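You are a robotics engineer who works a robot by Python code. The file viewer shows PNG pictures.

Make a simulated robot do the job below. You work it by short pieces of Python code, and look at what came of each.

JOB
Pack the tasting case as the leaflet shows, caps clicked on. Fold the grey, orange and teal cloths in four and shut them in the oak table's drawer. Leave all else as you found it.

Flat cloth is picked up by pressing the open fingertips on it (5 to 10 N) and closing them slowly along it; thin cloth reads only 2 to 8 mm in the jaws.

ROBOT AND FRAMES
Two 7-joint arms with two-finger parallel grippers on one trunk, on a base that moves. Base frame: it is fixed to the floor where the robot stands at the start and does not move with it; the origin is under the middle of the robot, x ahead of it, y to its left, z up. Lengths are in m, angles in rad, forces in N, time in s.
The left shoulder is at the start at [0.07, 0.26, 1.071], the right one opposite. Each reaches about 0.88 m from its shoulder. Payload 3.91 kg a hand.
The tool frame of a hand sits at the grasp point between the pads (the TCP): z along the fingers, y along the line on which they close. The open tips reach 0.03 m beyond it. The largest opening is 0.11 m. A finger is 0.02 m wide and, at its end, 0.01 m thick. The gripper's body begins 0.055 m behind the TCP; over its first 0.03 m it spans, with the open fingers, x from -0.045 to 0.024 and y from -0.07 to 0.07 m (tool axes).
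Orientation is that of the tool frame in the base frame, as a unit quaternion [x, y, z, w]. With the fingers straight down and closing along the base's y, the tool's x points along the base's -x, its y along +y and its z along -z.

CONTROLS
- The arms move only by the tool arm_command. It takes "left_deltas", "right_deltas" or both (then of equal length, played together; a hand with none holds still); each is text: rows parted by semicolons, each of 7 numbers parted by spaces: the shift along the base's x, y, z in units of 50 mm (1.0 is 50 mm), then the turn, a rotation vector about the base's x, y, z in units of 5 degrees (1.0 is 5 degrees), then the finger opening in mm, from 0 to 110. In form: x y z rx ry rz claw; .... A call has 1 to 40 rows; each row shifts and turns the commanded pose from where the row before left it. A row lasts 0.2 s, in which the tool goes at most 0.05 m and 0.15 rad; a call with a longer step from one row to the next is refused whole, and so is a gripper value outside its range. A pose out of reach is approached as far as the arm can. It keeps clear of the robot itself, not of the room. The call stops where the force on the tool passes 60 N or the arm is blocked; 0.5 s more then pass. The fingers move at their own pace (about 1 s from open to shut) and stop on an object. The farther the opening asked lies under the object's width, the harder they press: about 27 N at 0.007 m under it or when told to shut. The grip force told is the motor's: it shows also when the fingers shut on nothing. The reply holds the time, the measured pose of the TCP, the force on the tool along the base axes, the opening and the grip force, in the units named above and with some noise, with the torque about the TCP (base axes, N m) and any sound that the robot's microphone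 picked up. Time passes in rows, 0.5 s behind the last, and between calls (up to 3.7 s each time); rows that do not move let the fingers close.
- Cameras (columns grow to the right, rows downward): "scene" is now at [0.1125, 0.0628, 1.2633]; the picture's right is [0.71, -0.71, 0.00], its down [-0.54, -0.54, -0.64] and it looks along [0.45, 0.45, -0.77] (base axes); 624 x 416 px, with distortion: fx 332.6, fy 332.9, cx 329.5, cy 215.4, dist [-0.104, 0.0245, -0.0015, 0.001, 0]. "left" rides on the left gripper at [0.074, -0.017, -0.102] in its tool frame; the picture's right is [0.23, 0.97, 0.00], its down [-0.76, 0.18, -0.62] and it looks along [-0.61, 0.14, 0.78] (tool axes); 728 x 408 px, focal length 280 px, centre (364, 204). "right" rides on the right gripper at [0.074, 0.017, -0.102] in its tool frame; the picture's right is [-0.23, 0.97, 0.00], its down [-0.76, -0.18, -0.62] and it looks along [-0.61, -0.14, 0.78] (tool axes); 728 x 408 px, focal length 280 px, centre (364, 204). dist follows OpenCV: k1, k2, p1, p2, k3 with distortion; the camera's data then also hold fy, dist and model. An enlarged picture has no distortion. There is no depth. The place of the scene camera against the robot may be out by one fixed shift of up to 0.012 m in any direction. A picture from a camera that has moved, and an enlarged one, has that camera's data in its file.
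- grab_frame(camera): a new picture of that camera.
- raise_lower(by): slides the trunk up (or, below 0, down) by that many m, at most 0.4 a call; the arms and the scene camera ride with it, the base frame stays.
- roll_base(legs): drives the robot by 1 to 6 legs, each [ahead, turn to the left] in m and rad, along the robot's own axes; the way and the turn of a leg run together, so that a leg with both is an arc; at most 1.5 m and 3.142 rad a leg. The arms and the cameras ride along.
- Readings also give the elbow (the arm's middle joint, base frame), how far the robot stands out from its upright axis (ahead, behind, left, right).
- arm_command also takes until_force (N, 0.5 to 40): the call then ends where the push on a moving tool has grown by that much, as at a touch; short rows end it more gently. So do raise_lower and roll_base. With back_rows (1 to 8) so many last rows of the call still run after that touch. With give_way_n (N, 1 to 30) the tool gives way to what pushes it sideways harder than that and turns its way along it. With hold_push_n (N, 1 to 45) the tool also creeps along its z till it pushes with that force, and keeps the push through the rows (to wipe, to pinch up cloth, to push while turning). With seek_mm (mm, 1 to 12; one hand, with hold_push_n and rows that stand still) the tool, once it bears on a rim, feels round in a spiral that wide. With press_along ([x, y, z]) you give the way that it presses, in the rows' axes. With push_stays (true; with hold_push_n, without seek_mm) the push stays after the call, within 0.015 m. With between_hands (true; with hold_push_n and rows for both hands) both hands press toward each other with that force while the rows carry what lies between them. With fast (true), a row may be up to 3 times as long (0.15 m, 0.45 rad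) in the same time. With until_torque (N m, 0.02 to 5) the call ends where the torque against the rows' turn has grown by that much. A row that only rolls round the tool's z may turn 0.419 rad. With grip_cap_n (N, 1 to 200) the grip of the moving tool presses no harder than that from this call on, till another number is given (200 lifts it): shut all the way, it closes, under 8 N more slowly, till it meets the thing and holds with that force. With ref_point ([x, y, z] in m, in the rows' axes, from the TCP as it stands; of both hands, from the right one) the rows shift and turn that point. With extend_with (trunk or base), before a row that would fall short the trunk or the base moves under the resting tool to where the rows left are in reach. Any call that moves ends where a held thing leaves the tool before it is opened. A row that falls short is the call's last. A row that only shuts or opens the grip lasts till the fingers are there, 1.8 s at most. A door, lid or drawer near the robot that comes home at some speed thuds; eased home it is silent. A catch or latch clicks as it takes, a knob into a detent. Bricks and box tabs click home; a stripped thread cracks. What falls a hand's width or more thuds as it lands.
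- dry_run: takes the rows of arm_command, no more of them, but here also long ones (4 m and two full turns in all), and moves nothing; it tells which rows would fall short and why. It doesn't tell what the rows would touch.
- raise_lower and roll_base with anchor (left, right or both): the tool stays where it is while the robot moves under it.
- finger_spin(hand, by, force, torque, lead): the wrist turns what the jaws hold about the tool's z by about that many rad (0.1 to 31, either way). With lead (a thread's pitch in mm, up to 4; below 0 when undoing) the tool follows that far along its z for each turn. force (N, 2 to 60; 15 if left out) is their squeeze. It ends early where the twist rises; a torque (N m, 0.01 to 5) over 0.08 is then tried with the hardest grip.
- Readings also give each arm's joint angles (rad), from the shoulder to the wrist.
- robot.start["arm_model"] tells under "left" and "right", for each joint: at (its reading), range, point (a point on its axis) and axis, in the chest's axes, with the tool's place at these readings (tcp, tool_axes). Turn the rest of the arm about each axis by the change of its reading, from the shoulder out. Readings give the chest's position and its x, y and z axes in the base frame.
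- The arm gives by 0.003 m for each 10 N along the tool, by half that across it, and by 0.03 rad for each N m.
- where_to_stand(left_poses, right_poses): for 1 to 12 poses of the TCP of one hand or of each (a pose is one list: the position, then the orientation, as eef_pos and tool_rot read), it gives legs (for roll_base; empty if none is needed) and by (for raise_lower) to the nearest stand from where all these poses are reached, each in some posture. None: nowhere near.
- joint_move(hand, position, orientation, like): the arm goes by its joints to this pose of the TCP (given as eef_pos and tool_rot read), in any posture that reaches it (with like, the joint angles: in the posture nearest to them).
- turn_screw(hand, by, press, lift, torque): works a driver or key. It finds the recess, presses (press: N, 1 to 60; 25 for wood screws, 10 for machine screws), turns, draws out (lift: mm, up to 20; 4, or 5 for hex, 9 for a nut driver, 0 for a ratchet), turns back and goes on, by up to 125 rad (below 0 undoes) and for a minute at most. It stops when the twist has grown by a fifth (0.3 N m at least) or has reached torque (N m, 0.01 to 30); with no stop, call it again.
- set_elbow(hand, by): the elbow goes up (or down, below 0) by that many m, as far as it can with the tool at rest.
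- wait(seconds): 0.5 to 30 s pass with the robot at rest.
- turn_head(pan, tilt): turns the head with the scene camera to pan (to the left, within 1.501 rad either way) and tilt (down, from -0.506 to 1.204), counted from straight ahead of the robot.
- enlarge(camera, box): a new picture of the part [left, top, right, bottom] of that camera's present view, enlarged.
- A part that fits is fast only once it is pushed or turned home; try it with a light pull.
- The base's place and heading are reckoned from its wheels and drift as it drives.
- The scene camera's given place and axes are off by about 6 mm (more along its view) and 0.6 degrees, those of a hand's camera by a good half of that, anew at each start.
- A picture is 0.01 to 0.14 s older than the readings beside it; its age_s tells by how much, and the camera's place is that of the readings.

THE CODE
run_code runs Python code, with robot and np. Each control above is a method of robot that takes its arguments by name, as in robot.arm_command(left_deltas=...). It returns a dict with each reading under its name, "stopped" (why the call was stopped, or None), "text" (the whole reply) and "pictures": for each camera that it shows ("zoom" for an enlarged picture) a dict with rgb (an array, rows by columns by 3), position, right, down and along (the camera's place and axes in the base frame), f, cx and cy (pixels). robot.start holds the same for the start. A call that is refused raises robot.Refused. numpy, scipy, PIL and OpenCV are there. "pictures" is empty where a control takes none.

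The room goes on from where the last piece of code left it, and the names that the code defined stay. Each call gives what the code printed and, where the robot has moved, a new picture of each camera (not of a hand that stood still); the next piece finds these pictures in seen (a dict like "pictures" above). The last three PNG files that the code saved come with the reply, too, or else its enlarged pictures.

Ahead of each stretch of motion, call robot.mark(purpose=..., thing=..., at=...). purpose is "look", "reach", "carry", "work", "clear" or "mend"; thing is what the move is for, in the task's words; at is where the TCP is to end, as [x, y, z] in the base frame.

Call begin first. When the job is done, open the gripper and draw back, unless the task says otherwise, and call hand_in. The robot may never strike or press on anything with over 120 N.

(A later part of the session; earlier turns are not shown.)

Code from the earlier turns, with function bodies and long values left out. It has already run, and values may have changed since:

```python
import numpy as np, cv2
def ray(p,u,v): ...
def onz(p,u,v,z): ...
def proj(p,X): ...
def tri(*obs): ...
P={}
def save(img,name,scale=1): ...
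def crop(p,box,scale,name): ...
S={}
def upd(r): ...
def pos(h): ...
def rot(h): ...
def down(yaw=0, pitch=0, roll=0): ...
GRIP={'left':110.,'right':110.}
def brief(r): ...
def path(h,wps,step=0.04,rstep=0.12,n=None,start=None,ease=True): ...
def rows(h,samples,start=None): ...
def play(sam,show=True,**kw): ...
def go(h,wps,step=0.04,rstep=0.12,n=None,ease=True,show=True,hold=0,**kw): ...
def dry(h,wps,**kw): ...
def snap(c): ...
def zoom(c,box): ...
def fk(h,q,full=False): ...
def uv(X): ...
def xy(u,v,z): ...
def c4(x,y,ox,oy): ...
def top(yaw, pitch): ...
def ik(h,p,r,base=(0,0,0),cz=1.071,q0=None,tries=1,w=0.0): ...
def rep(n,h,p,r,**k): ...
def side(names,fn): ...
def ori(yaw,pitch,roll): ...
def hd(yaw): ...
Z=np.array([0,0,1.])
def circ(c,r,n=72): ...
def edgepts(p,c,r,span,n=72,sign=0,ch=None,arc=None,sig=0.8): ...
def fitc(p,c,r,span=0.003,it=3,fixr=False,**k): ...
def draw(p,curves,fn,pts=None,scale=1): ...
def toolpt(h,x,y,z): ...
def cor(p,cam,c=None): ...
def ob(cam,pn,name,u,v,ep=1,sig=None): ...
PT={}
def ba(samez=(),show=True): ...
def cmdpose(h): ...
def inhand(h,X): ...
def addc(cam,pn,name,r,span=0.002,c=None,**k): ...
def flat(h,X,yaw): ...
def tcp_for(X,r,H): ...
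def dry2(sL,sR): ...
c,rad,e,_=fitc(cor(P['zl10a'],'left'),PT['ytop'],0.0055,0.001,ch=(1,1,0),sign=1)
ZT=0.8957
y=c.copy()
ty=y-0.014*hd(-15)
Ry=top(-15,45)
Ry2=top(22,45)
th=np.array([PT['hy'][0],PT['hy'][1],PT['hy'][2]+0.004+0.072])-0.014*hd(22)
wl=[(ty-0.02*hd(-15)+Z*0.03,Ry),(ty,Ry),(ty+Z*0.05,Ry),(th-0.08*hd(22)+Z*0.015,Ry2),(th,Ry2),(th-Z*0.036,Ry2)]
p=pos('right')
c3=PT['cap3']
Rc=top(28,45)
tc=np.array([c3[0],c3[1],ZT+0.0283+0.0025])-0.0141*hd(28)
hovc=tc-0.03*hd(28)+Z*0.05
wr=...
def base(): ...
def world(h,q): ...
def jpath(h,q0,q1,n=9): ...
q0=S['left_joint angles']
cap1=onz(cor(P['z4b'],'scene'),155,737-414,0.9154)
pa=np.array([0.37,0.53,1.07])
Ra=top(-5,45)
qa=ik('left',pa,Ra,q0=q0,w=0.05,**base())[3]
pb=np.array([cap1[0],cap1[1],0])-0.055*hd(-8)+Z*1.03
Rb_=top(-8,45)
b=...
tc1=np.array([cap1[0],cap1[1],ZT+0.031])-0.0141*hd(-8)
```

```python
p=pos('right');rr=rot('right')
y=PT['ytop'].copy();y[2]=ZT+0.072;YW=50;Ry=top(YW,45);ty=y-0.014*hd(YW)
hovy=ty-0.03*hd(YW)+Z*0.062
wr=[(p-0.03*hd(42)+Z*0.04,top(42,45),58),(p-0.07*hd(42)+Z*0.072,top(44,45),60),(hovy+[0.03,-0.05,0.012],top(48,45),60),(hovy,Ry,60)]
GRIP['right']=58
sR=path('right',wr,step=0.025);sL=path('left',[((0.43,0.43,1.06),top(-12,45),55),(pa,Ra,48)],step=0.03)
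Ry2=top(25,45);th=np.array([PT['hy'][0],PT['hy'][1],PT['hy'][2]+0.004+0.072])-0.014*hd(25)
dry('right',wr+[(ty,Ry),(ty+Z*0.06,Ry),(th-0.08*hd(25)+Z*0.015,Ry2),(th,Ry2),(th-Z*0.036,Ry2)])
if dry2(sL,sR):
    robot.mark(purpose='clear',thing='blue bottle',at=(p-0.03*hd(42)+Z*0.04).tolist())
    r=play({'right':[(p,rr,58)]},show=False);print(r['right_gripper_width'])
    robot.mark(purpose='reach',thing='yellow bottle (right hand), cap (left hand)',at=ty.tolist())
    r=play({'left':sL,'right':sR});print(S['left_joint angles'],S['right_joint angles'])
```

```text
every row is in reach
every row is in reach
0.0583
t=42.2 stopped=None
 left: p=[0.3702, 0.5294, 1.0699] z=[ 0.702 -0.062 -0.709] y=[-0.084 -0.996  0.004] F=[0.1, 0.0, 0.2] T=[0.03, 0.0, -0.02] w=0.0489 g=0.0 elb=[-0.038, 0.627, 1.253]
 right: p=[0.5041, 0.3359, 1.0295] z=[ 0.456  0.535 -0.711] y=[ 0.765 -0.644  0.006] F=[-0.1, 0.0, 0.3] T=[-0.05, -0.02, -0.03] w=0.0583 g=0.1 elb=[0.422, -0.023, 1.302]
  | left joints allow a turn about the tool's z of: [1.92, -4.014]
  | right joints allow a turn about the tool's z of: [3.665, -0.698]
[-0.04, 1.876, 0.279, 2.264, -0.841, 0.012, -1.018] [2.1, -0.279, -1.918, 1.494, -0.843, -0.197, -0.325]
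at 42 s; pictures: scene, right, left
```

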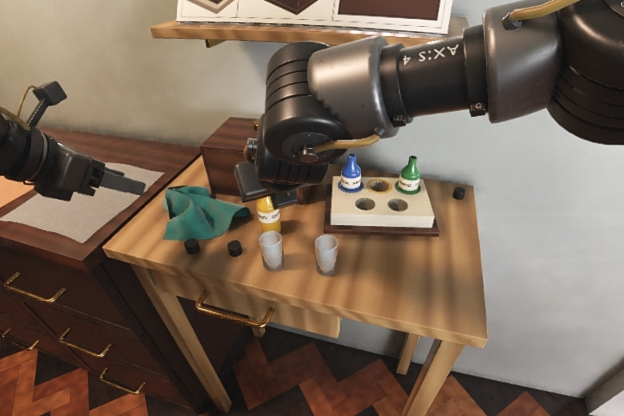

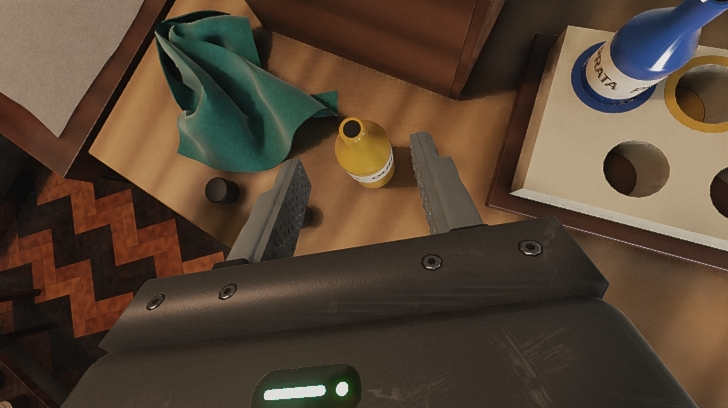

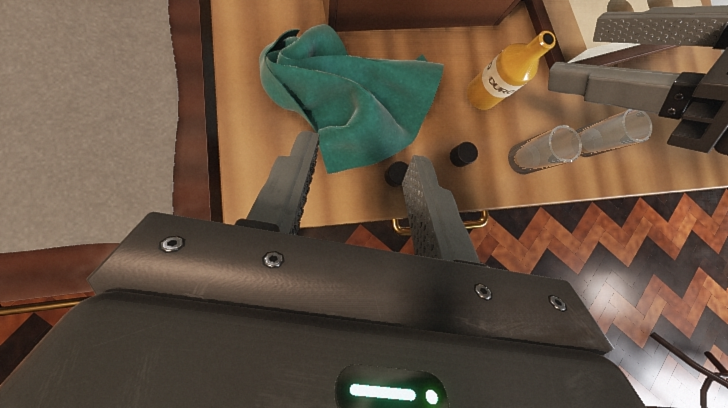

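```python
P['l13']=seen['left'];P['r13']=seen['right'];P['s13']=seen['scene']
P['zr13a']=zoom('right',[290,100,430,195]);P['zr13b']=zoom('right',[130,0,350,215]);P['zl13a']=zoom('left',[240,15,480,190]);P['zr13c']=zoom('right',[160,150,290,225])
c=addc('right','zr13a','ytop',0.0055,0.0012,ch=(1,1,0),sign=1)
y=c.copy();y[2]=ZT+0.072;ty=y-0.014*hd(YW)
s=path('right',[(ty-0.014*hd(YW)+Z*0.03,Ry,56),(ty,Ry,56)],step=0.02)
r=play({'right':s+[(ty,Ry,56),(ty,Ry,30)]})
P['zr14']=zoom('right',[270,100,470,215])
c,rad,e,_=fitc(cor(P['zr14'],'right'),c,0.0055,0.001,ch=(1,1,0),sign=1);print(c,rad,e,inhand('right',c))
HB=inhand('right',c-Z*0.101);print(HB)
side(['zr13b','zl13a'],'a.png')
```

```text
ytop [0.5314 0.3716 0.9973] 0.00545 2e-05 72
t=44.4 stopped=None
 left: p=[0.3701, 0.5295, 1.0699] z=[ 0.702 -0.062 -0.709] y=[-0.084 -0.996  0.004] F=[-0.1, 0.1, 0.0] T=[0.03, -0.03, -0.02] w=0.0489 g=0.1 elb=[-0.038, 0.627, 1.253]
 right: p=[0.5218, 0.3612, 0.9673] z=[ 0.457  0.545 -0.703] y=[ 0.766 -0.642 -0.   ] F=[0.1, -0.2, 0.1] T=[-0.02, -0.05, -0.03] w=0.0389 g=24.0 elb=[0.435, -0.0, 1.242]
  | right joints allow a turn about the tool's z of: [4.363, -0.524]
[0.5304 0.3727 0.9973] 0.005450808902650301 5.191262747814267e-06 [ 0.0314 -0.0008 -0.0109]
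[-0.0404 -0.0008  0.0601]
y0 0
y0 408
at 44 s; pictures: scene, right, a.png
```

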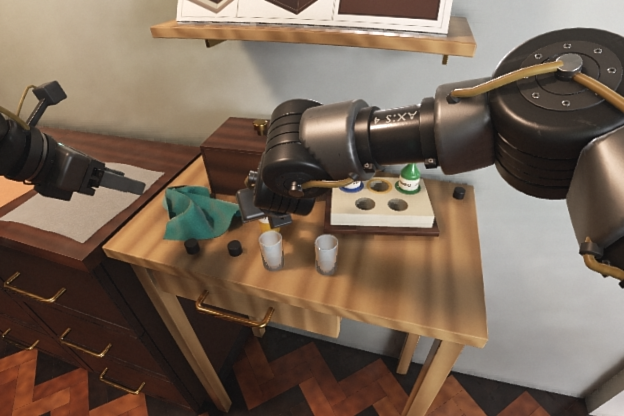

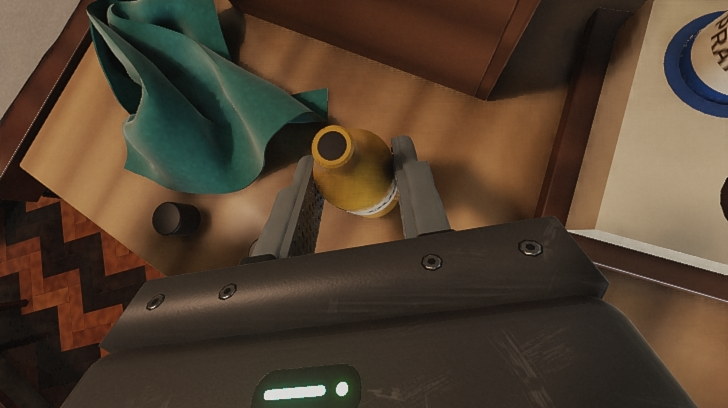

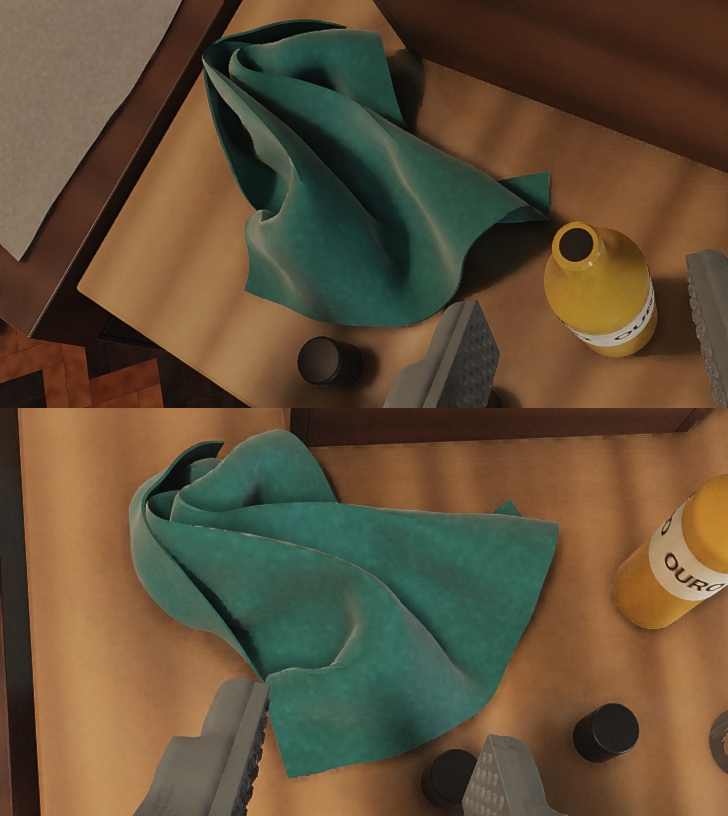

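```python
HB[1]=-0.0004
Ry2=top(24,45);hy=PT['hy']+[0.0002,0.0004,0]
t2=tcp_for([hy[0],hy[1],hy[2]+0.004],Ry2,HB);print(t2)
p=pos('right')
w=[(p+Z*0.03,Ry),(p+Z*0.06+[0.01,-0.03,0],top(46,45)),(t2-0.11*hd(24)+Z*0.016+[-0.01,0.03,0],top(28,45)),(t2-0.06*hd(24)+Z*0.012,Ry2),(t2+Z*0.004-0.01*hd(24),Ry2),(t2,Ry2)]
robot.mark(purpose='carry',thing='yellow bottle',at=(t2-Z*0.034).tolist())
r=go('right',w,step=0.028)
b=pos('right')+rot('right').apply(HB);print('bottom',b,'hole',hy)
P['zr15']=zoom('right',[310,165,440,245]);q=cor(P['zr15'],'right')
print(fitc(q,hy,0.0275,0.002,fixr=True,arc=(165,235),ch=(0,0,1),sign=1)[:3])
draw(q,[circ(hy,0.0275),circ(b+Z*0.001,0.02)],'a.png',scale=1.3)
```

```text
[0.698  0.2082 1.0124]
t=47.9 stopped=None
 left: p=[0.3704, 0.5294, 1.0699] z=[ 0.702 -0.062 -0.709] y=[-0.084 -0.996  0.004] F=[-0.1, -0.1, 0.1] T=[0.05, -0.03, -0.01] w=0.0489 g=0.1 elb=[-0.0379, 0.627, 1.252]
 right: p=[0.6984, 0.2075, 1.0127] z=[ 0.643  0.292 -0.708] y=[ 0.41  -0.912 -0.004] F=[-0.4, 0.2, -0.9] T=[-0.08, -0.02, -0.05] w=0.0386 g=23.1 elb=[0.481, -0.092, 1.264]
  | right joints allow a turn about the tool's z of: [6.283, -2.967]
bottom [0.7107 0.2138 0.9416] hole [0.7105 0.2142 0.9373]
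(array([0.7105, 0.2136, 0.9373]), 0.0275, 3.949501345497028e-05)
at 48 s; pictures: scene, right, a.png
```

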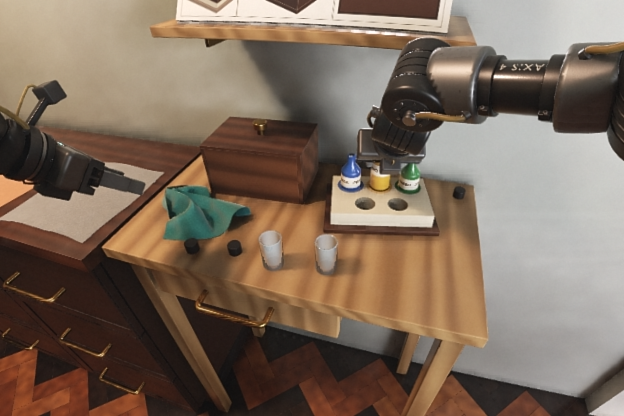

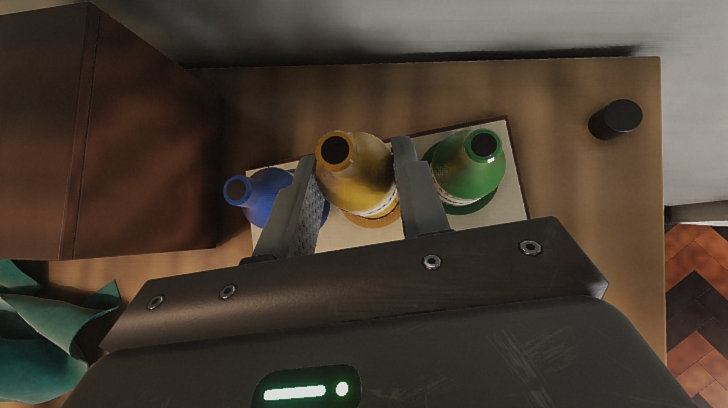

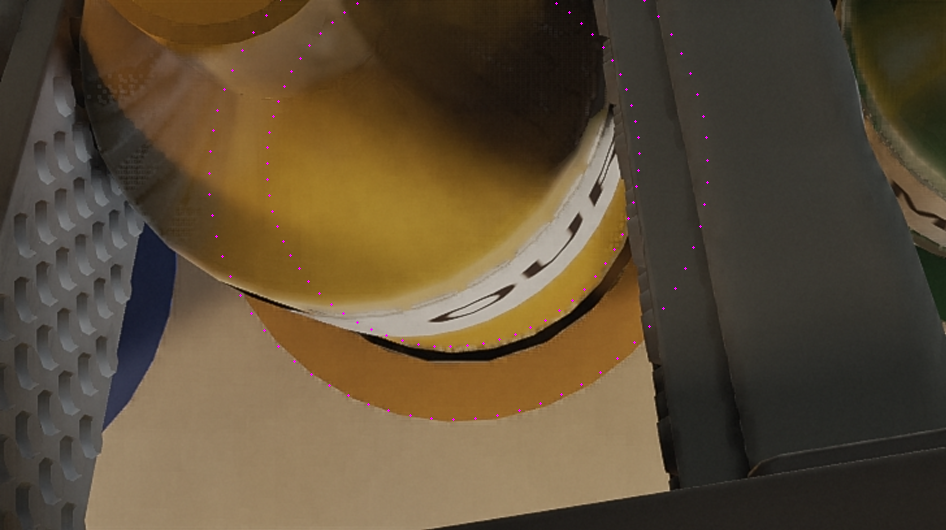

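```python
P['zr15a']=zoom('right',[175,150,305,225]);P['zr15b']=zoom('right',[420,110,550,185])
PT['bm']=PT['hb']+Z*0.072;PT['gm']=PT['hg']+Z*0.072
addc('right','zr15a','bm',0.0055,0.002,ch=(0,0,1),sign=1);addc('right','zr15b','gm',0.0055,0.002,ch=(0,1,0),sign=1)
p=pos('right');rr=rot('right')
r=go('right',[(p+0.0003*hd(24)-Z*0.004,rr),(p+0.0003*hd(24)-Z*0.038,rr)],step=0.005,ease=False,until_force=5)
print('bottom',pos('right')+rot('right').apply(HB))
```

```text
bm [0.6867 0.2689 1.0093] 0.00549 0.0 72
gm [0.7337 0.1584 1.0093] 0.00545 3e-05 72
t=50.1 stopped=stopped in row 8 (right hand): the force on the tool changed by as much as was asked; the commanded pose now lies on the row's line, as far along as the tool got
 left: p=[0.37, 0.5293, 1.0699] z=[ 0.702 -0.062 -0.709] y=[-0.084 -0.996  0.004] F=[-0.1, 0.1, 0.0] T=[0.02, -0.04, -0.03] w=0.0489 g=0.0 elb=[-0.0379, 0.627, 1.252]
 right: p=[0.6985, 0.2078, 0.9831] z=[ 0.644  0.293 -0.707] y=[ 0.41  -0.912 -0.004] F=[0.1, 0.2, 0.3] T=[-0.05, -0.06, -0.04] w=0.0386 g=22.6 elb=[0.488, -0.09, 1.245]
  | right joints allow a turn about the tool's z of: [6.283, -2.967]
  | stopped in row 8 (right hand): the force on the tool changed by as much as was asked; the commanded pose now lies on the row's line, as far along as the tool got
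bottom [0.711  0.2142 0.912 ]
at 50 s; pictures: scene, right, 098_zoom.png, 099_zoom.png
```

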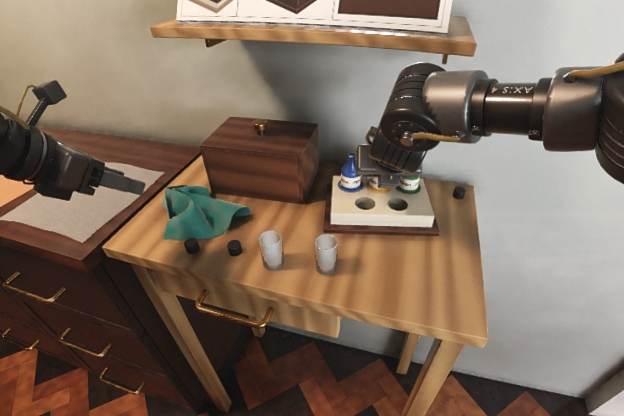

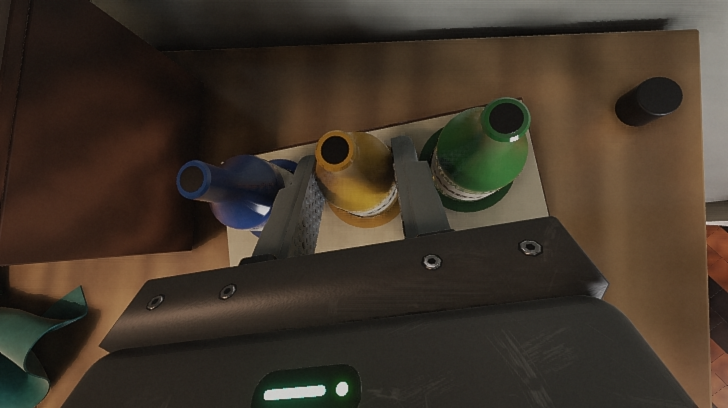

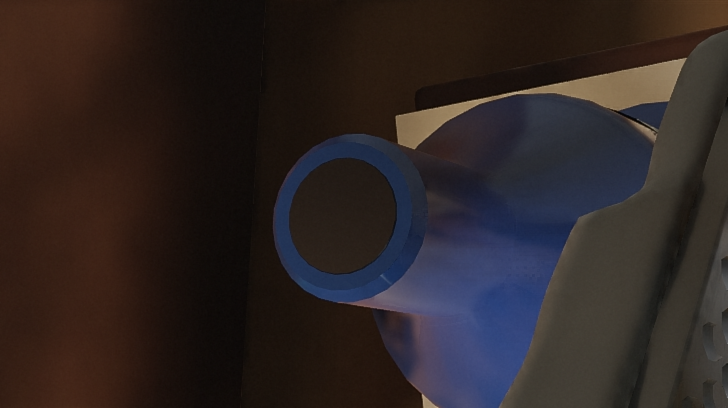

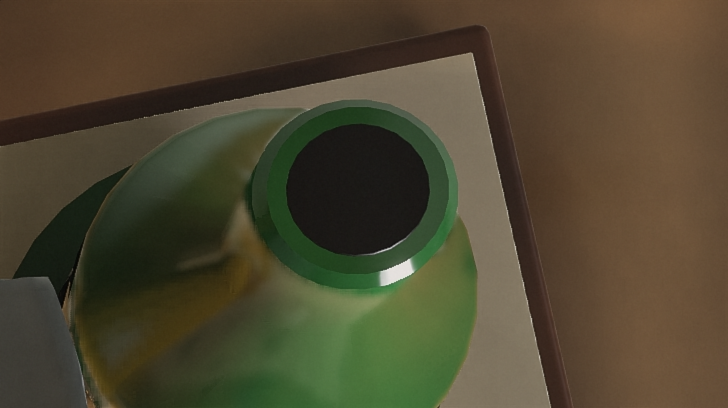

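```python
def mouth(cam,c0,ch,r=0.00547,half=62,name=None):
    p=snap(cam);u,v=proj(cor(p,cam),c0)
    box=[max(0,u-half),max(0,v-half*0.56),min(728,u+half),min(408,v+half*0.56)]
    z=zoom(cam,box);q=cor(z,cam)
    if name: P[name]=z
    c=np.array(c0,float)
    for i in range(3):
        c,rr,e,px=fitc(q,c,r,0.002 if i==0 else 0.001,ch=ch,sign=1)
        o=q['position'];c=o+(c-o)*r/rr
    print('mouth',c,'res',round(e,5),len(px));return c
ym=mouth('right',PT['hy']+Z*0.072,(1,1,0));print(inhand('right',ym))
bm=mouth('right',PT['bm'],(0,0,1));gm=mouth('right',PT['gm'],(0,1,0))
```

```text
mouth [0.7108 0.2139 1.0092] res 0.0 72
[ 0.0282 -0.0006 -0.0087]
mouth [0.6869 0.2685 1.0097] res 3e-05 72
mouth [0.7339 0.1584 1.0089] res 3e-05 72
at 50 s; pictures: 103_zoom.png, 105_zoom.png, 107_zoom.png
```

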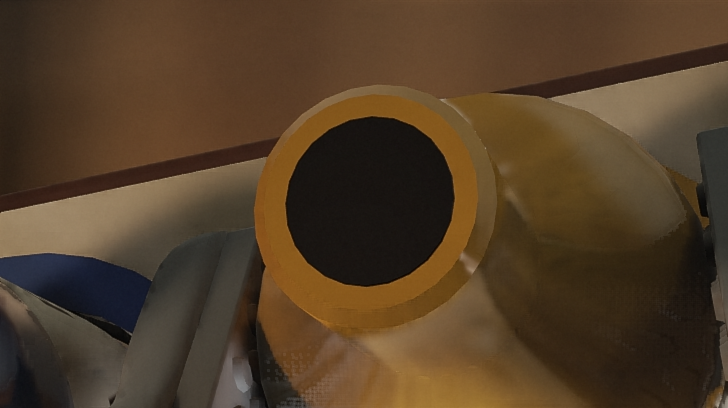

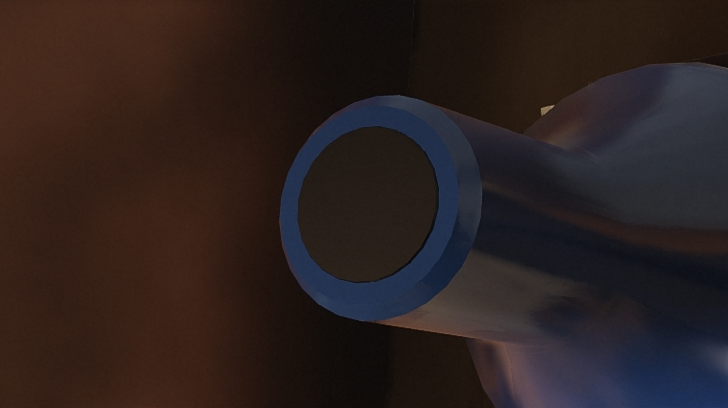

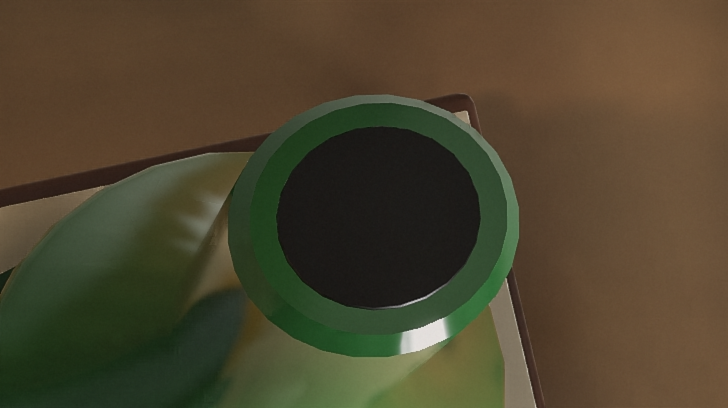

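```python
P['z16a']=zoom('scene',[400,5,510,78]);P['z16b']=zoom('scene',[135,0,245,73])
side(['z16a','z16b'],'a.png')
crop(P['s4'],(140,0,500,80),4,'b.png')
```

```text
y0 0
y0 414
at 50 s; pictures: a.png, b.png
```

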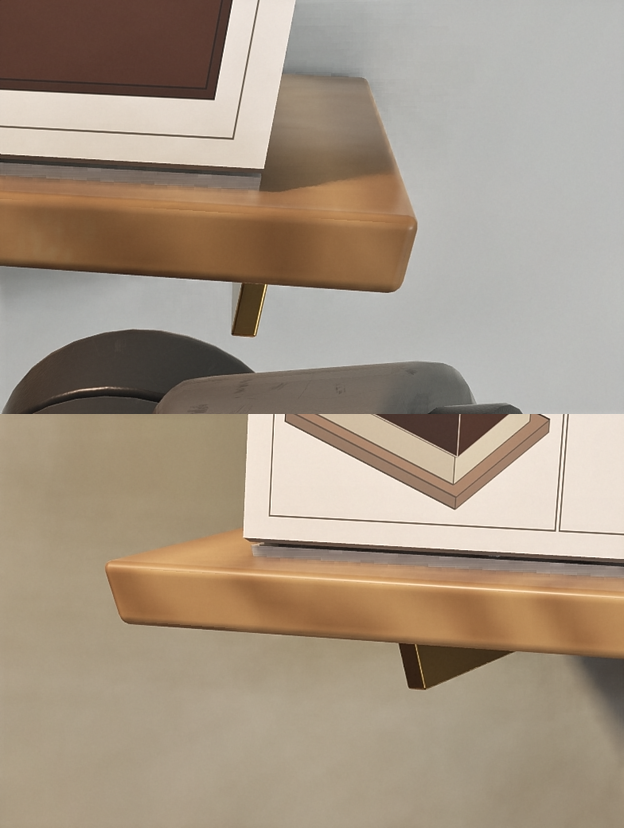

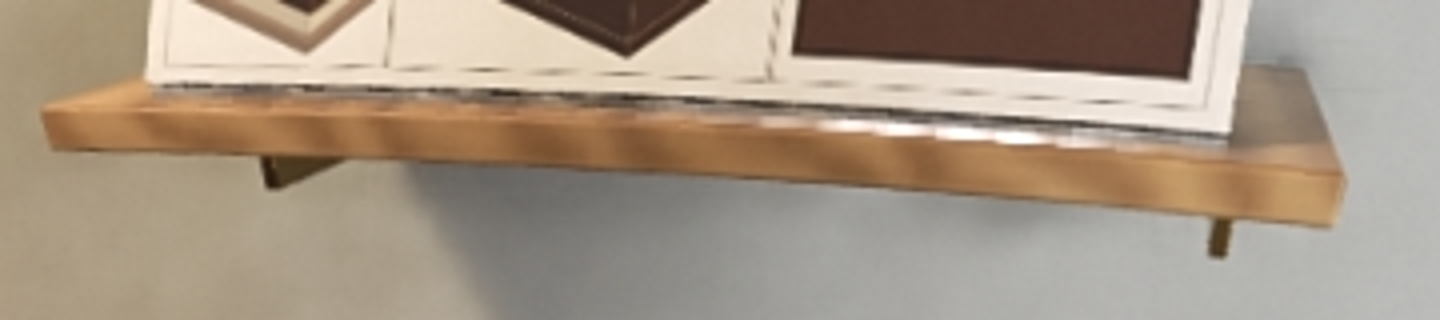

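```python
s1c,s2c,s3c=[cor(P[k],'scene') for k in('s1','s2','s3')];a16,b16=cor(P['z16a'],'scene'),cor(P['z16b'],'scene')
for n,o in dict(R_low=((s2c,*c4(1177,238,200,200)),(s1c,*c4(1410,180,0,0)),(s3c,*c4(1372,83,110,0)),(a16,402,293)),
   R_top=((s2c,*c4(1179,195,200,200)),(s1c,*c4(1412,124,0,0)),(s3c,*c4(1379,25,110,0)),(a16,417,219)),
   L_low=((s2c,*c4(32,158,200,200)),(s1c,*c4(72,222,0,0)),(s3c,*c4(78,63,110,0)),(b16,123,624-414)),
   L_top=((s2c,*c4(30,128,200,200)),(s1c,*c4(52,171,0,0)),(s3c,*c4(66,13,110,0)),(b16,105,563-414)),
   R_back=((s2c,*c4(1125,110,200,200)),(s1c,*c4(1388,83,0,0)),(a16,366,77)),
   brL=((s2c,*c4(212,204,200,200)),(s1c,*c4(355,274,0,0)),(s3c,*c4(310,125,110,0)),(b16,418,689-414)),
   brR=((s2c,*c4(1070,271,200,200)),(s3c,*c4(1260,156,110,0)),(a16,244,336))).items():
    X,e=tri(*o);print(n,X,uv(X),e)
for n in('hb','hy','hg','fFL','fFR','fBL','fBR','knob','cap3'):print(n,uv(PT[n]))
```

```text
R_low [0.6414 0.0862 1.2276] [ 0.6457 -0.0434  1.2276] [0.0034, 0.0002, 0.001, 0.0026]
R_top [0.6361 0.0862 1.2451] [ 0.6405 -0.0423  1.2451] [0.0026, 0.0009, 0.0007, 0.0017]
L_low [0.5488 0.5777 1.2292] [0.653  0.4567 1.2292] [0.0021, 0.0003, 0.0003, 0.0015]
L_top [0.539  0.5642 1.2475] [0.6407 0.4454 1.2475] [0.0004, 0.0006, 0.0004, 0.0009]
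R_back [0.8601 0.1291 1.2464] [ 0.8686 -0.045   1.2464] [0.0028, 0.0012, 0.0022]
brL [0.6586 0.5664 1.1897] [0.7583 0.4237 1.1897] [0.0018, 0.0009, 0.0005, 0.0009]
brR [0.7531 0.1373 1.1853] [ 0.7654 -0.0156  1.1853] [0.0032, 0.0012, 0.0023]
hb [0.7264 0.1265 0.9373]
hy [0.7387 0.0679 0.9373]
hg [0.7511 0.0094 0.9373]
fFL [0.6257 0.1432 0.9373]
fFR [ 0.6657 -0.0472  0.9373]
fBL [0.7506 0.1698 0.9373]
fBR [ 0.7906 -0.0212  0.9373]
knob [0.7522 0.33   1.0447]
cap3 [ 0.802  -0.1058  0.9154]
at 50 s; pictures: none, as the robot has not moved
```

```python
def sph(p,c,r):
    o=np.array(p['position']);d=c-o;d/=np.linalg.norm(d);a=np.cross(d,Z);a/=np.linalg.norm(a);b=np.cross(d,a)
    t=np.linspace(0,2*np.pi,60);return c+r*(np.cos(t)[:,None]*a+np.sin(t)[:,None]*b)
q=cor(P['s10'],'scene');cur=[]
for h,qq in(('left',[-0.661,2.34,0.583,2.238,-0.429,-0.216,-0.845]),):
    T,A,pts=world(h,qq)
    cur+=[sph(q,pts[5],0.05),sph(q,pts[4],0.06),sph(q,T,0.005),sph(q,T+A@np.array([0.074,-0.017,-0.102]),0.025),sph(q,pts[6],0.04)]
im=draw(q,cur,None,scale=3);save(im[90:750,0:900],'a.png')
q=cor(seen['scene'],'scene');T,A,pts=world('right',S['right_joint angles']);print([uv(x) for x in pts[3:]])
im=draw(q,[sph(q,pts[5],0.05),sph(q,pts[4],0.06),sph(q,T+A@np.array([0.074,0.017,-0.102]),0.025)],None,scale=3);save(im[0:700,900:1872],'b.png')
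```

```text
[array([ 0.4598, -0.1855,  1.2447]), array([0.5585, 0.0181, 1.1845]), array([0.5949, 0.034 , 1.1178]), array([0.6327, 0.0426, 1.0788])]
at 50 s; pictures: a.png, b.png
```

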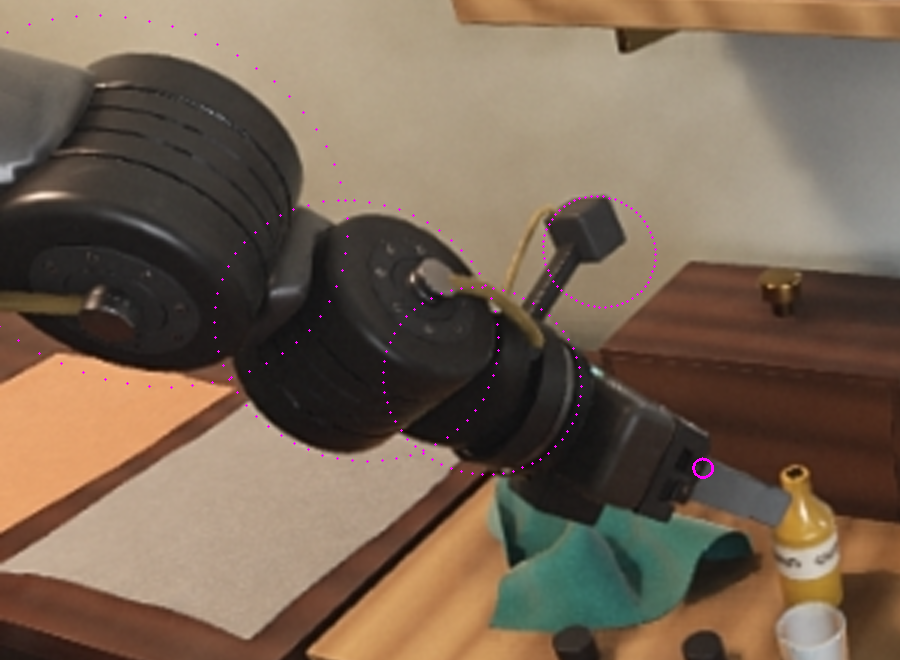

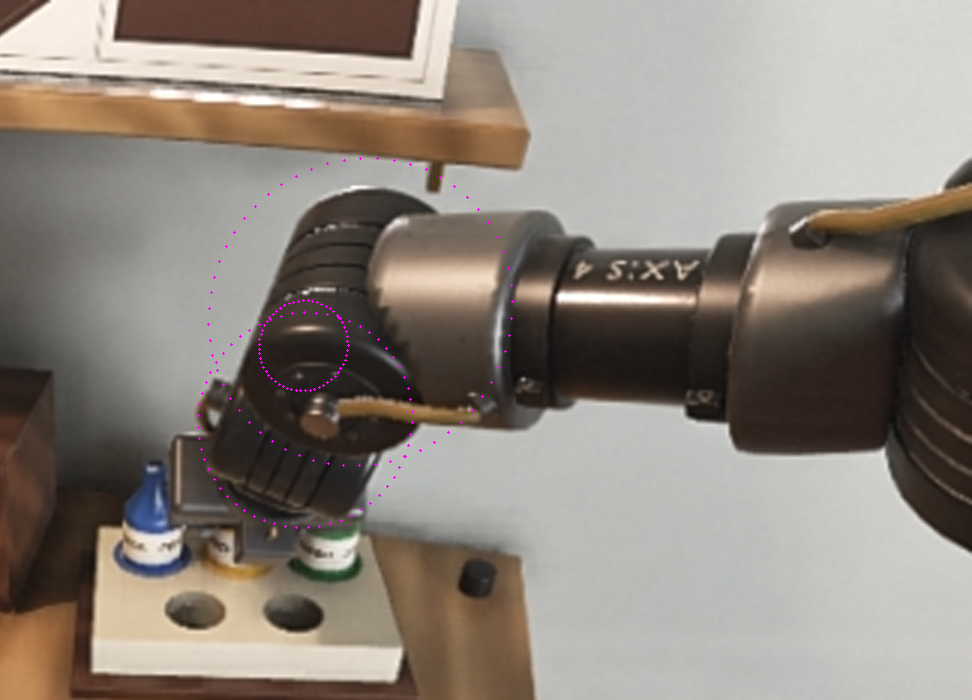

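```python
BOX=[((0.64,-0.047,1.226),(0.88,0.457,1.25)),((0.655,-0.02,1.25),(0.88,0.43,1.55)),((0.755,-0.022,1.183),(0.88,-0.008,1.23)),((0.755,0.415,1.183),(0.88,0.432,1.23)),((0.868,-2,0),(1,3,3))]
def boxd(X):
    x=uv(X);return min(np.linalg.norm(np.maximum(0,np.maximum(np.array(a)-x,x-np.array(b)))) for a,b in BOX)
def clear(h,sam,q0=None,every=1,verbose=False):
    q=np.array(S[h+'_joint angles'] if q0 is None else q0);worst=(9,)
    for i,(p,r,g) in enumerate(sam):
        if i%every and i!=len(sam)-1: continue
        bad,mm,e,q,pts=ik(h,p,r,q0=q,w=0.3,**base())
        cam=p+r.apply([0.08,0.017 if h=='right' else -0.017,-0.11])
        ds=dict(p5=boxd(pts[4])-0.056,p6=boxd(pts[5])-0.052,p7=boxd(pts[6])-0.042,fore=boxd((pts[3]+pts[4])/2)-0.045,cam=boxd(cam)-0.022)
        k=min(ds,key=ds.get)
        if verbose: print(i,p.round(3),k,round(ds[k],3),'err',round(e,2),q.round(2))
        if ds[k]<worst[0]: worst=(round(ds[k],3),k,i)
    print(h,'least shelf clearance',worst);return q
CP=55;CO=0.017;CZ=0.0254+0.0025
p=pos('right');rr=rot('right');c3=PT['cap3'];Rc=top(34,CP)
tc=np.array([c3[0],c3[1],ZT+CZ])-CO*hd(34);hovc=tc-0.035*hd(34)+Z*0.04
wr=[(p-0.03*hd(24)+Z*0.028,top(24,46),46),(p-0.065*hd(24)+Z*0.045,top(26,50),46),((0.655,0.085,1.025),top(30,53),46),((0.72,0.025,0.99),Rc,46),(hovc,Rc,46)]
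GRIP['right']=46
sR=path('right',wr,step=0.025)
qq=clear('right',sR)
tg=np.array([gm[0],gm[1],gm[2]+0.006+CZ])-CO*hd(30)
clear('right',[(tg,top(30,CP),0)],q0=qq,verbose=True)
dry('right',wr+[(tc,Rc)])
```

```text
right least shelf clearance (np.float64(0.04), 'p5', 0)
0 [0.719 0.15  1.043] p5 0.032 err 0.0 [ 1.89  0.23 -1.81  1.53 -0.91 -0.51 -0.61]
right least shelf clearance (np.float64(0.032), 'p5', 0)
every row is in reach
at 50 s; pictures: scene
```

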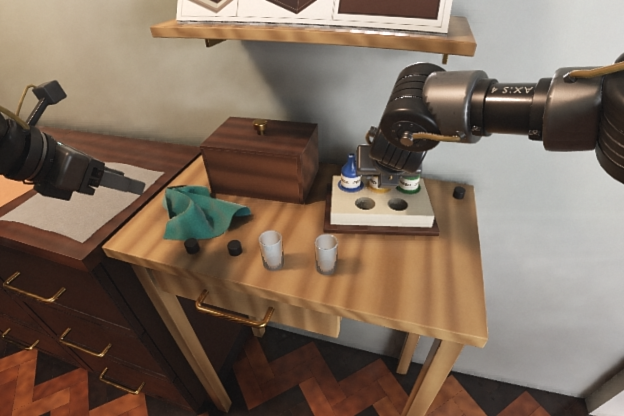

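```python
robot.mark(purpose='clear',thing='yellow bottle',at=(p-0.03*hd(24)+Z*0.028).tolist())
r=play({'right':[(p,rr,46)]},show=False);print(r['right_gripper_width'])
robot.mark(purpose='reach',thing='cap at the back of the table',at=tc.tolist())
r=play({'right':sR})
P['r17']=seen['right'] if 'pictures' not in r or 'right' not in r['pictures'] else r['pictures']['right']
c1=onz(cor(P['zr13b'],'right'),322,359,0.9154);print('cap1',c1)
RL=top(-10,CP);pb=np.array([c1[0],c1[1],0])-0.055*hd(-10)+Z*1.0
qb=ik('left',pb,RL,q0=[1.7,1.3,-1.4,2.3,-1,-0.4,-0.9],w=0.05,**base());print(qb[2],qb[3])
jpath('left',S['left_joint angles'],qb[3],7)
```

```text
0.0456
t=54.1 stopped=None
 left: p=[0.3703, 0.529, 1.0701] z=[ 0.702 -0.062 -0.709] y=[-0.084 -0.996  0.004] F=[0.1, -0.2, 0.1] T=[0.04, -0.01, 0.0] w=0.0489 g=0.1 elb=[-0.0379, 0.627, 1.252]
 right: p=[0.7643, 0.027, 0.9629] z=[ 0.682  0.453 -0.575] y=[ 0.556 -0.831  0.005] F=[-0.1, 0.3, 0.4] T=[-0.09, -0.01, -0.04] w=0.0456 g=0.1 elb=[0.518, -0.305, 1.21]
  | right joints allow a turn about the tool's z of: [6.283, -2.269]
cap1 [0.4206 0.4701 0.9154]
0.0007082393999070085 [ 1.5078  1.5649 -1.3742  2.4381 -0.7705 -0.2876 -1.2275]
0.0 tcp [0.37  0.529 1.071] z [ 0.7  -0.06 -0.71] elbow [-0.04  0.63  1.25] wrist [0.24 0.54 1.21]
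0.17 tcp [0.353 0.545 1.059] z [ 0.73 -0.03 -0.68] elbow [-0.06  0.63  1.23] wrist [0.21 0.55 1.19]
0.33 tcp [0.344 0.549 1.044] z [ 0.75 -0.03 -0.66] elbow [-0.08  0.63  1.21] wrist [0.2  0.55 1.17]
0.5 tcp [0.343 0.541 1.028] z [ 0.78 -0.05 -0.63] elbow [-0.08  0.63  1.18] wrist [0.2  0.55 1.15]
0.67 tcp [0.349 0.525 1.014] z [ 0.79 -0.08 -0.61] elbow [-0.08  0.64  1.16] wrist [0.2  0.54 1.13]
0.83 tcp [0.358 0.503 1.005] z [ 0.8  -0.11 -0.59] elbow [-0.06  0.64  1.14] wrist [0.21 0.52 1.12]
1.0 tcp [0.367 0.479 1.   ] z [ 0.81 -0.14 -0.57] elbow [-0.04  0.65  1.13] wrist [0.21 0.51 1.11]
at 54 s; pictures: scene, right
```

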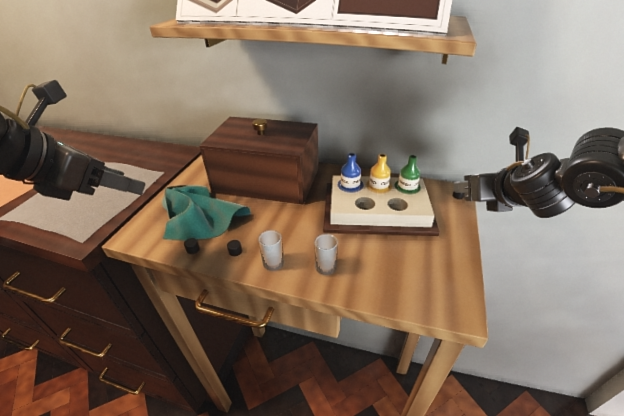

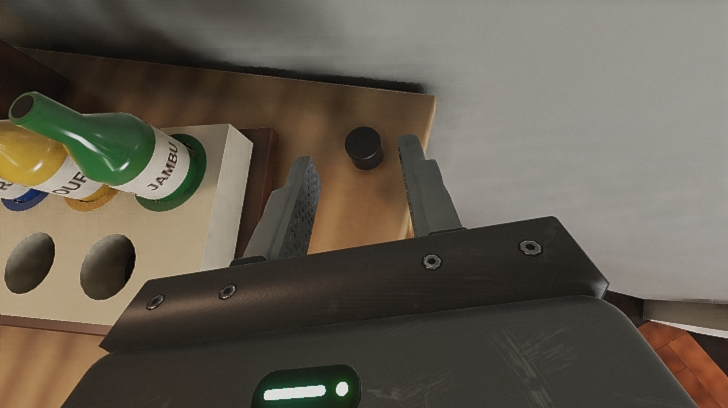

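```python
P['zr17a']=zoom('right',[300,112,430,185]);P['zr17b']=zoom('right',[0,215,170,310])
q=cor(P['zr17a'],'right')
print(fitc(q,PT['cap3'],0.0125,0.002,arc=(-70,110))[:3])
c=addc('right','zr17a','cap3',0.0125,0.002,arc=(-70,110))
addc('right','zr17b','hR',0.020,0.003);addc('right','zr17b','hL',0.020,0.003)
print(fitc(q,[c[0],c[1],ZT+0.001],0.0125,0.002,arc=(160,260),fixr=True)[:3])
draw(q,[circ(c,0.0125),circ([c[0],c[1],ZT+0.001],0.0125)],'a.png',scale=1.3)
```

```text
(array([0.8082, 0.0559, 0.9154]), np.float64(0.012345924256935861), 3.2748734641699015e-05)
cap3 [0.8082 0.0559 0.9154] 0.01235 3e-05 37
hR [0.6671 0.1602 0.9373] 0.02006 6e-05 72
hL [0.6415 0.219  0.9374] 0.02006 6e-05 72
(array([0.8085, 0.0562, 0.8967]), 0.0125, 3.687991796728213e-05)
at 54 s; pictures: a.png
```

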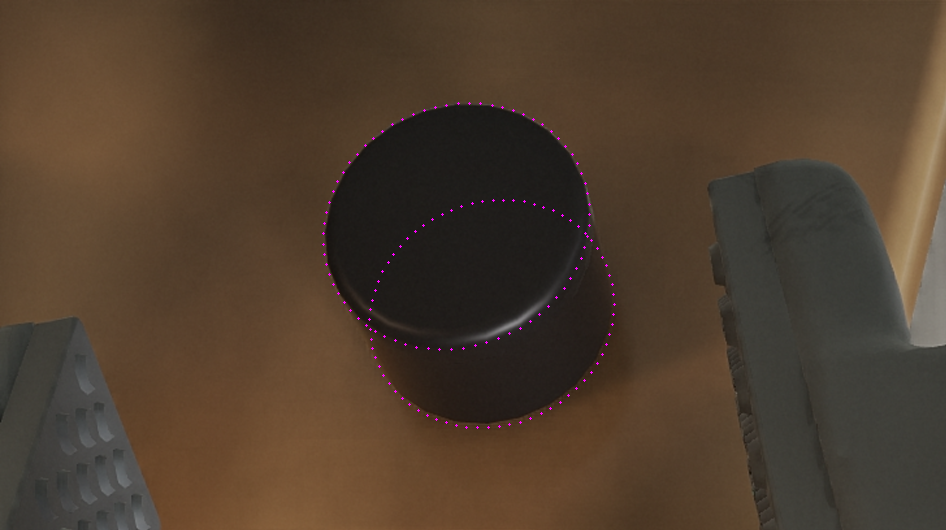

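```python
ZT=0.896
c3=np.array([0.8079,0.0559,ZT])
tc=c3+Z*CZ-CO*hd(34)
r=go('right',[(tc+Z*0.012-0.004*hd(34),Rc,42),(tc,Rc,42)],step=0.015)
p=pos('right');rr=rot('right')
r=play({'right':[(p,rr,10)]})
P['zr18']=zoom('right',[290,115,430,195]);q=cor(P['zr18'],'right')
ct=fitc(q,c3+Z*0.0185,0.0124,0.0015,arc=(-40,100));print(ct[:3])
draw(q,[circ(ct[0],0.0124),circ([ct[0][0],ct[0][1],ZT+0.001],0.0124)],'a.png',scale=1.3)
```

```text
t=55.5 stopped=None
 left: p=[0.3699, 0.5293, 1.0702] z=[ 0.702 -0.062 -0.709] y=[-0.084 -0.996  0.004] F=[0.1, -0.2, 0.1] T=[0.04, -0.01, -0.01] w=0.0489 g=0.0 elb=[-0.0379, 0.627, 1.252]
 right: p=[0.7931, 0.0465, 0.9255] z=[ 0.676  0.463 -0.573] y=[ 0.563 -0.827 -0.005] F=[0.0, 0.2, 1.3] T=[-0.08, -0.07, -0.05] w=0.0427 g=0.1 elb=[0.528, -0.275, 1.18]
  | right joints allow a turn about the tool's z of: [6.283, -2.269]
t=56.3 stopped=None
 left: p=[0.3699, 0.5292, 1.0701] z=[ 0.702 -0.062 -0.709] y=[-0.084 -0.996  0.004] F=[0.0, -0.1, 0.3] T=[0.04, 0.01, -0.01] w=0.0489 g=0.1 elb=[-0.0379, 0.627, 1.252]
 right: p=[0.7928, 0.0462, 0.9254] z=[ 0.679  0.462 -0.57 ] y=[ 0.562 -0.827 -0.002] F=[0.1, -1.1, 3.3] T=[-0.13, -0.1, -0.09] w=0.0235 g=26.7 elb=[0.528, -0.275, 1.18]
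  | right joints allow a turn about the tool's z of: [6.283, -2.269]
(array([0.808 , 0.0573, 0.9145]), np.float64(0.012407014723106279), 2.9246217144656556e-05)
at 56 s; pictures: scene, right, a.png
```

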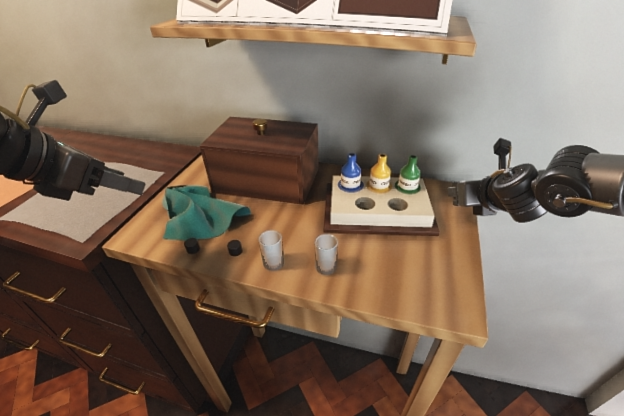

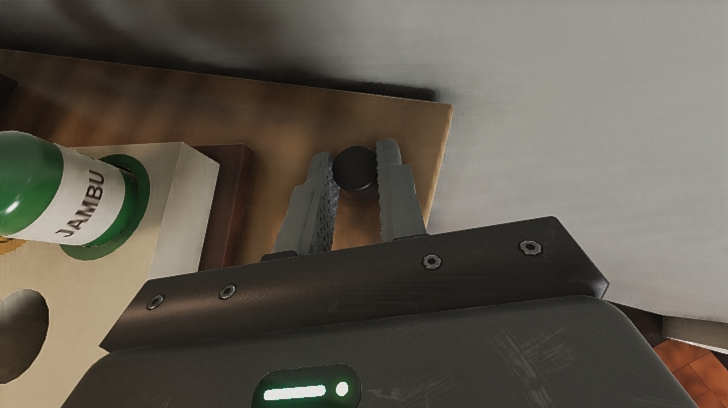

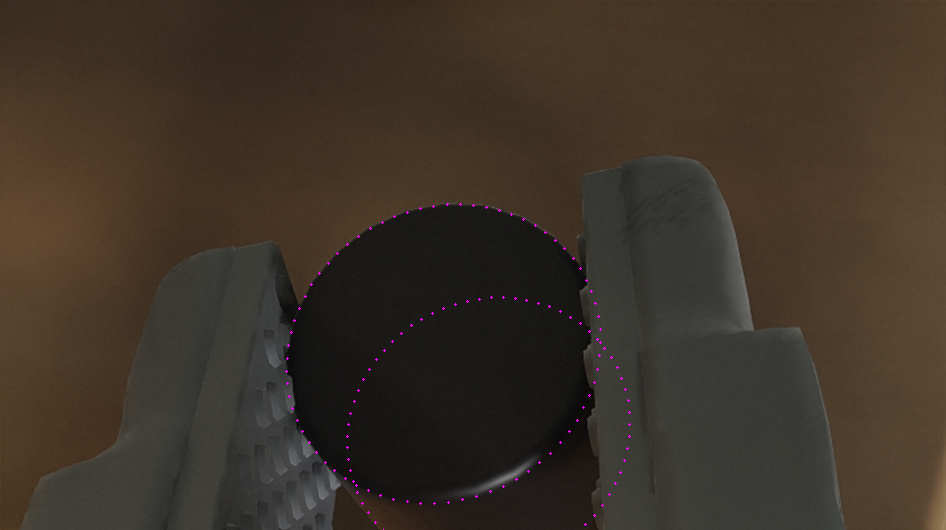

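```python
HC=inhand('right',[ct[0][0],ct[0][1],ZT]);print('cap foot in hand',HC)
HUP=rot('right').inv().apply(Z)
Rg=top(32,CP);p=pos('right')
t2=tcp_for(gm+Z*0.005,Rg,HC);print(t2)
t1=t2-0.028*hd(32)
w=[(p+Z*0.03-0.01*hd(34),Rc),((0.745,0.045,1.02),Rc),((0.705,0.10,t1[2]),Rg),(t1,Rg)]
s=path('right',w,step=0.025);clear('right',s+[(t2,Rg,0)])
robot.mark(purpose='carry',thing='cap for the green bottle',at=(t2-Z*0.018).tolist())
r=play({'right':s})
P['zr19']=zoom('right',[290,85,470,195])
```

```text
cap foot in hand [-0.0134 -0.0006  0.0322]
[0.7184 0.148  1.0434]
right least shelf clearance (np.float64(0.032), 'cam', 11)
t=59.0 stopped=None
 left: p=[0.3701, 0.5294, 1.0701] z=[ 0.702 -0.062 -0.709] y=[-0.084 -0.996  0.004] F=[0.2, 0.1, 0.0] T=[0.01, -0.01, -0.03] w=0.0489 g=0.0 elb=[-0.0379, 0.627, 1.252]
 right: p=[0.6951, 0.1333, 1.0427] z=[ 0.693  0.432 -0.577] y=[ 0.527 -0.85  -0.002] F=[0.2, -0.2, -0.1] T=[-0.02, -0.03, 0.0] w=0.0235 g=27.4 elb=[0.504, -0.207, 1.277]
  | right joints allow a turn about the tool's z of: [3.84, -2.793]
at 59 s; pictures: scene, right, 122_zoom.png
```

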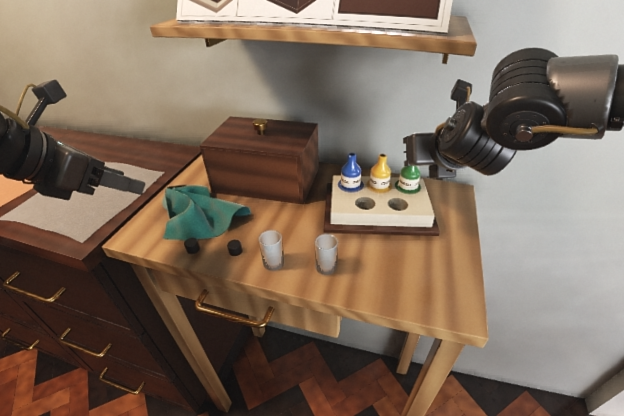

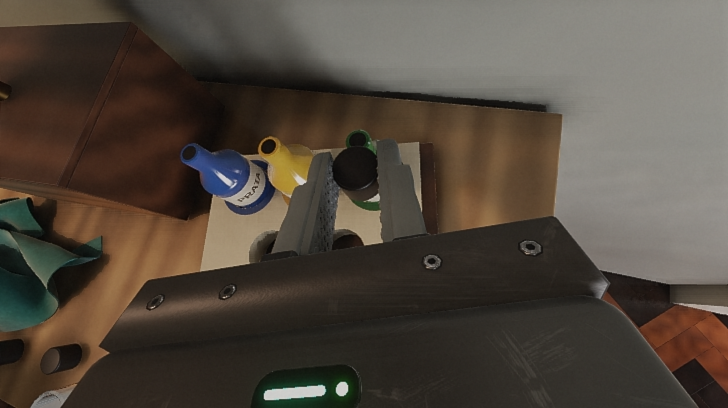

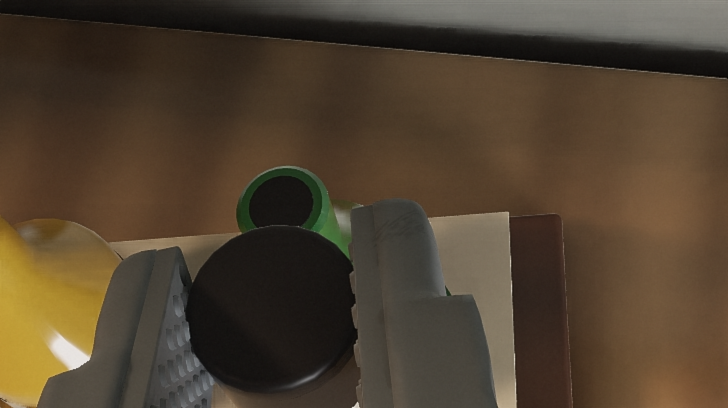

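```python
P['zr19b']=zoom('right',[300,125,425,200]);q=cor(P['zr19b'],'right')
g2=fitc(q,gm,0.0055,0.0012,ch=(0,1,0),sign=1,arc=(-90,130));print('mouth',g2[:3])
foot=pos('right')+rot('right').apply(HC)
ct=fitc(q,foot+Z*0.0185,0.0124,0.0012,arc=(-20,90),fixr=True);print('top',ct[:3],'foot',foot)
cb=fitc(q,foot+Z*0.0005,0.0124,0.0015,arc=(175,250),fixr=True);print('rim',cb[:3])
draw(q,[circ(foot+Z*0.0185,0.0124),circ(foot+Z*0.0005,0.0124),circ(gm,0.0055)],'a.png',scale=1.5)
```

```text
mouth (array([0.7347, 0.159 , 1.0089]), np.float64(0.00547140786803606), 2.5625443812365804e-05)
top (array([0.7106, 0.1439, 1.0316]), 0.0124, 3.190933220429022e-05) foot [0.7105 0.1437 1.0131]
rim (array([0.7106, 0.1436, 1.0136]), 0.0124, 1.6579767590681194e-05)
at 59 s; pictures: a.png
```

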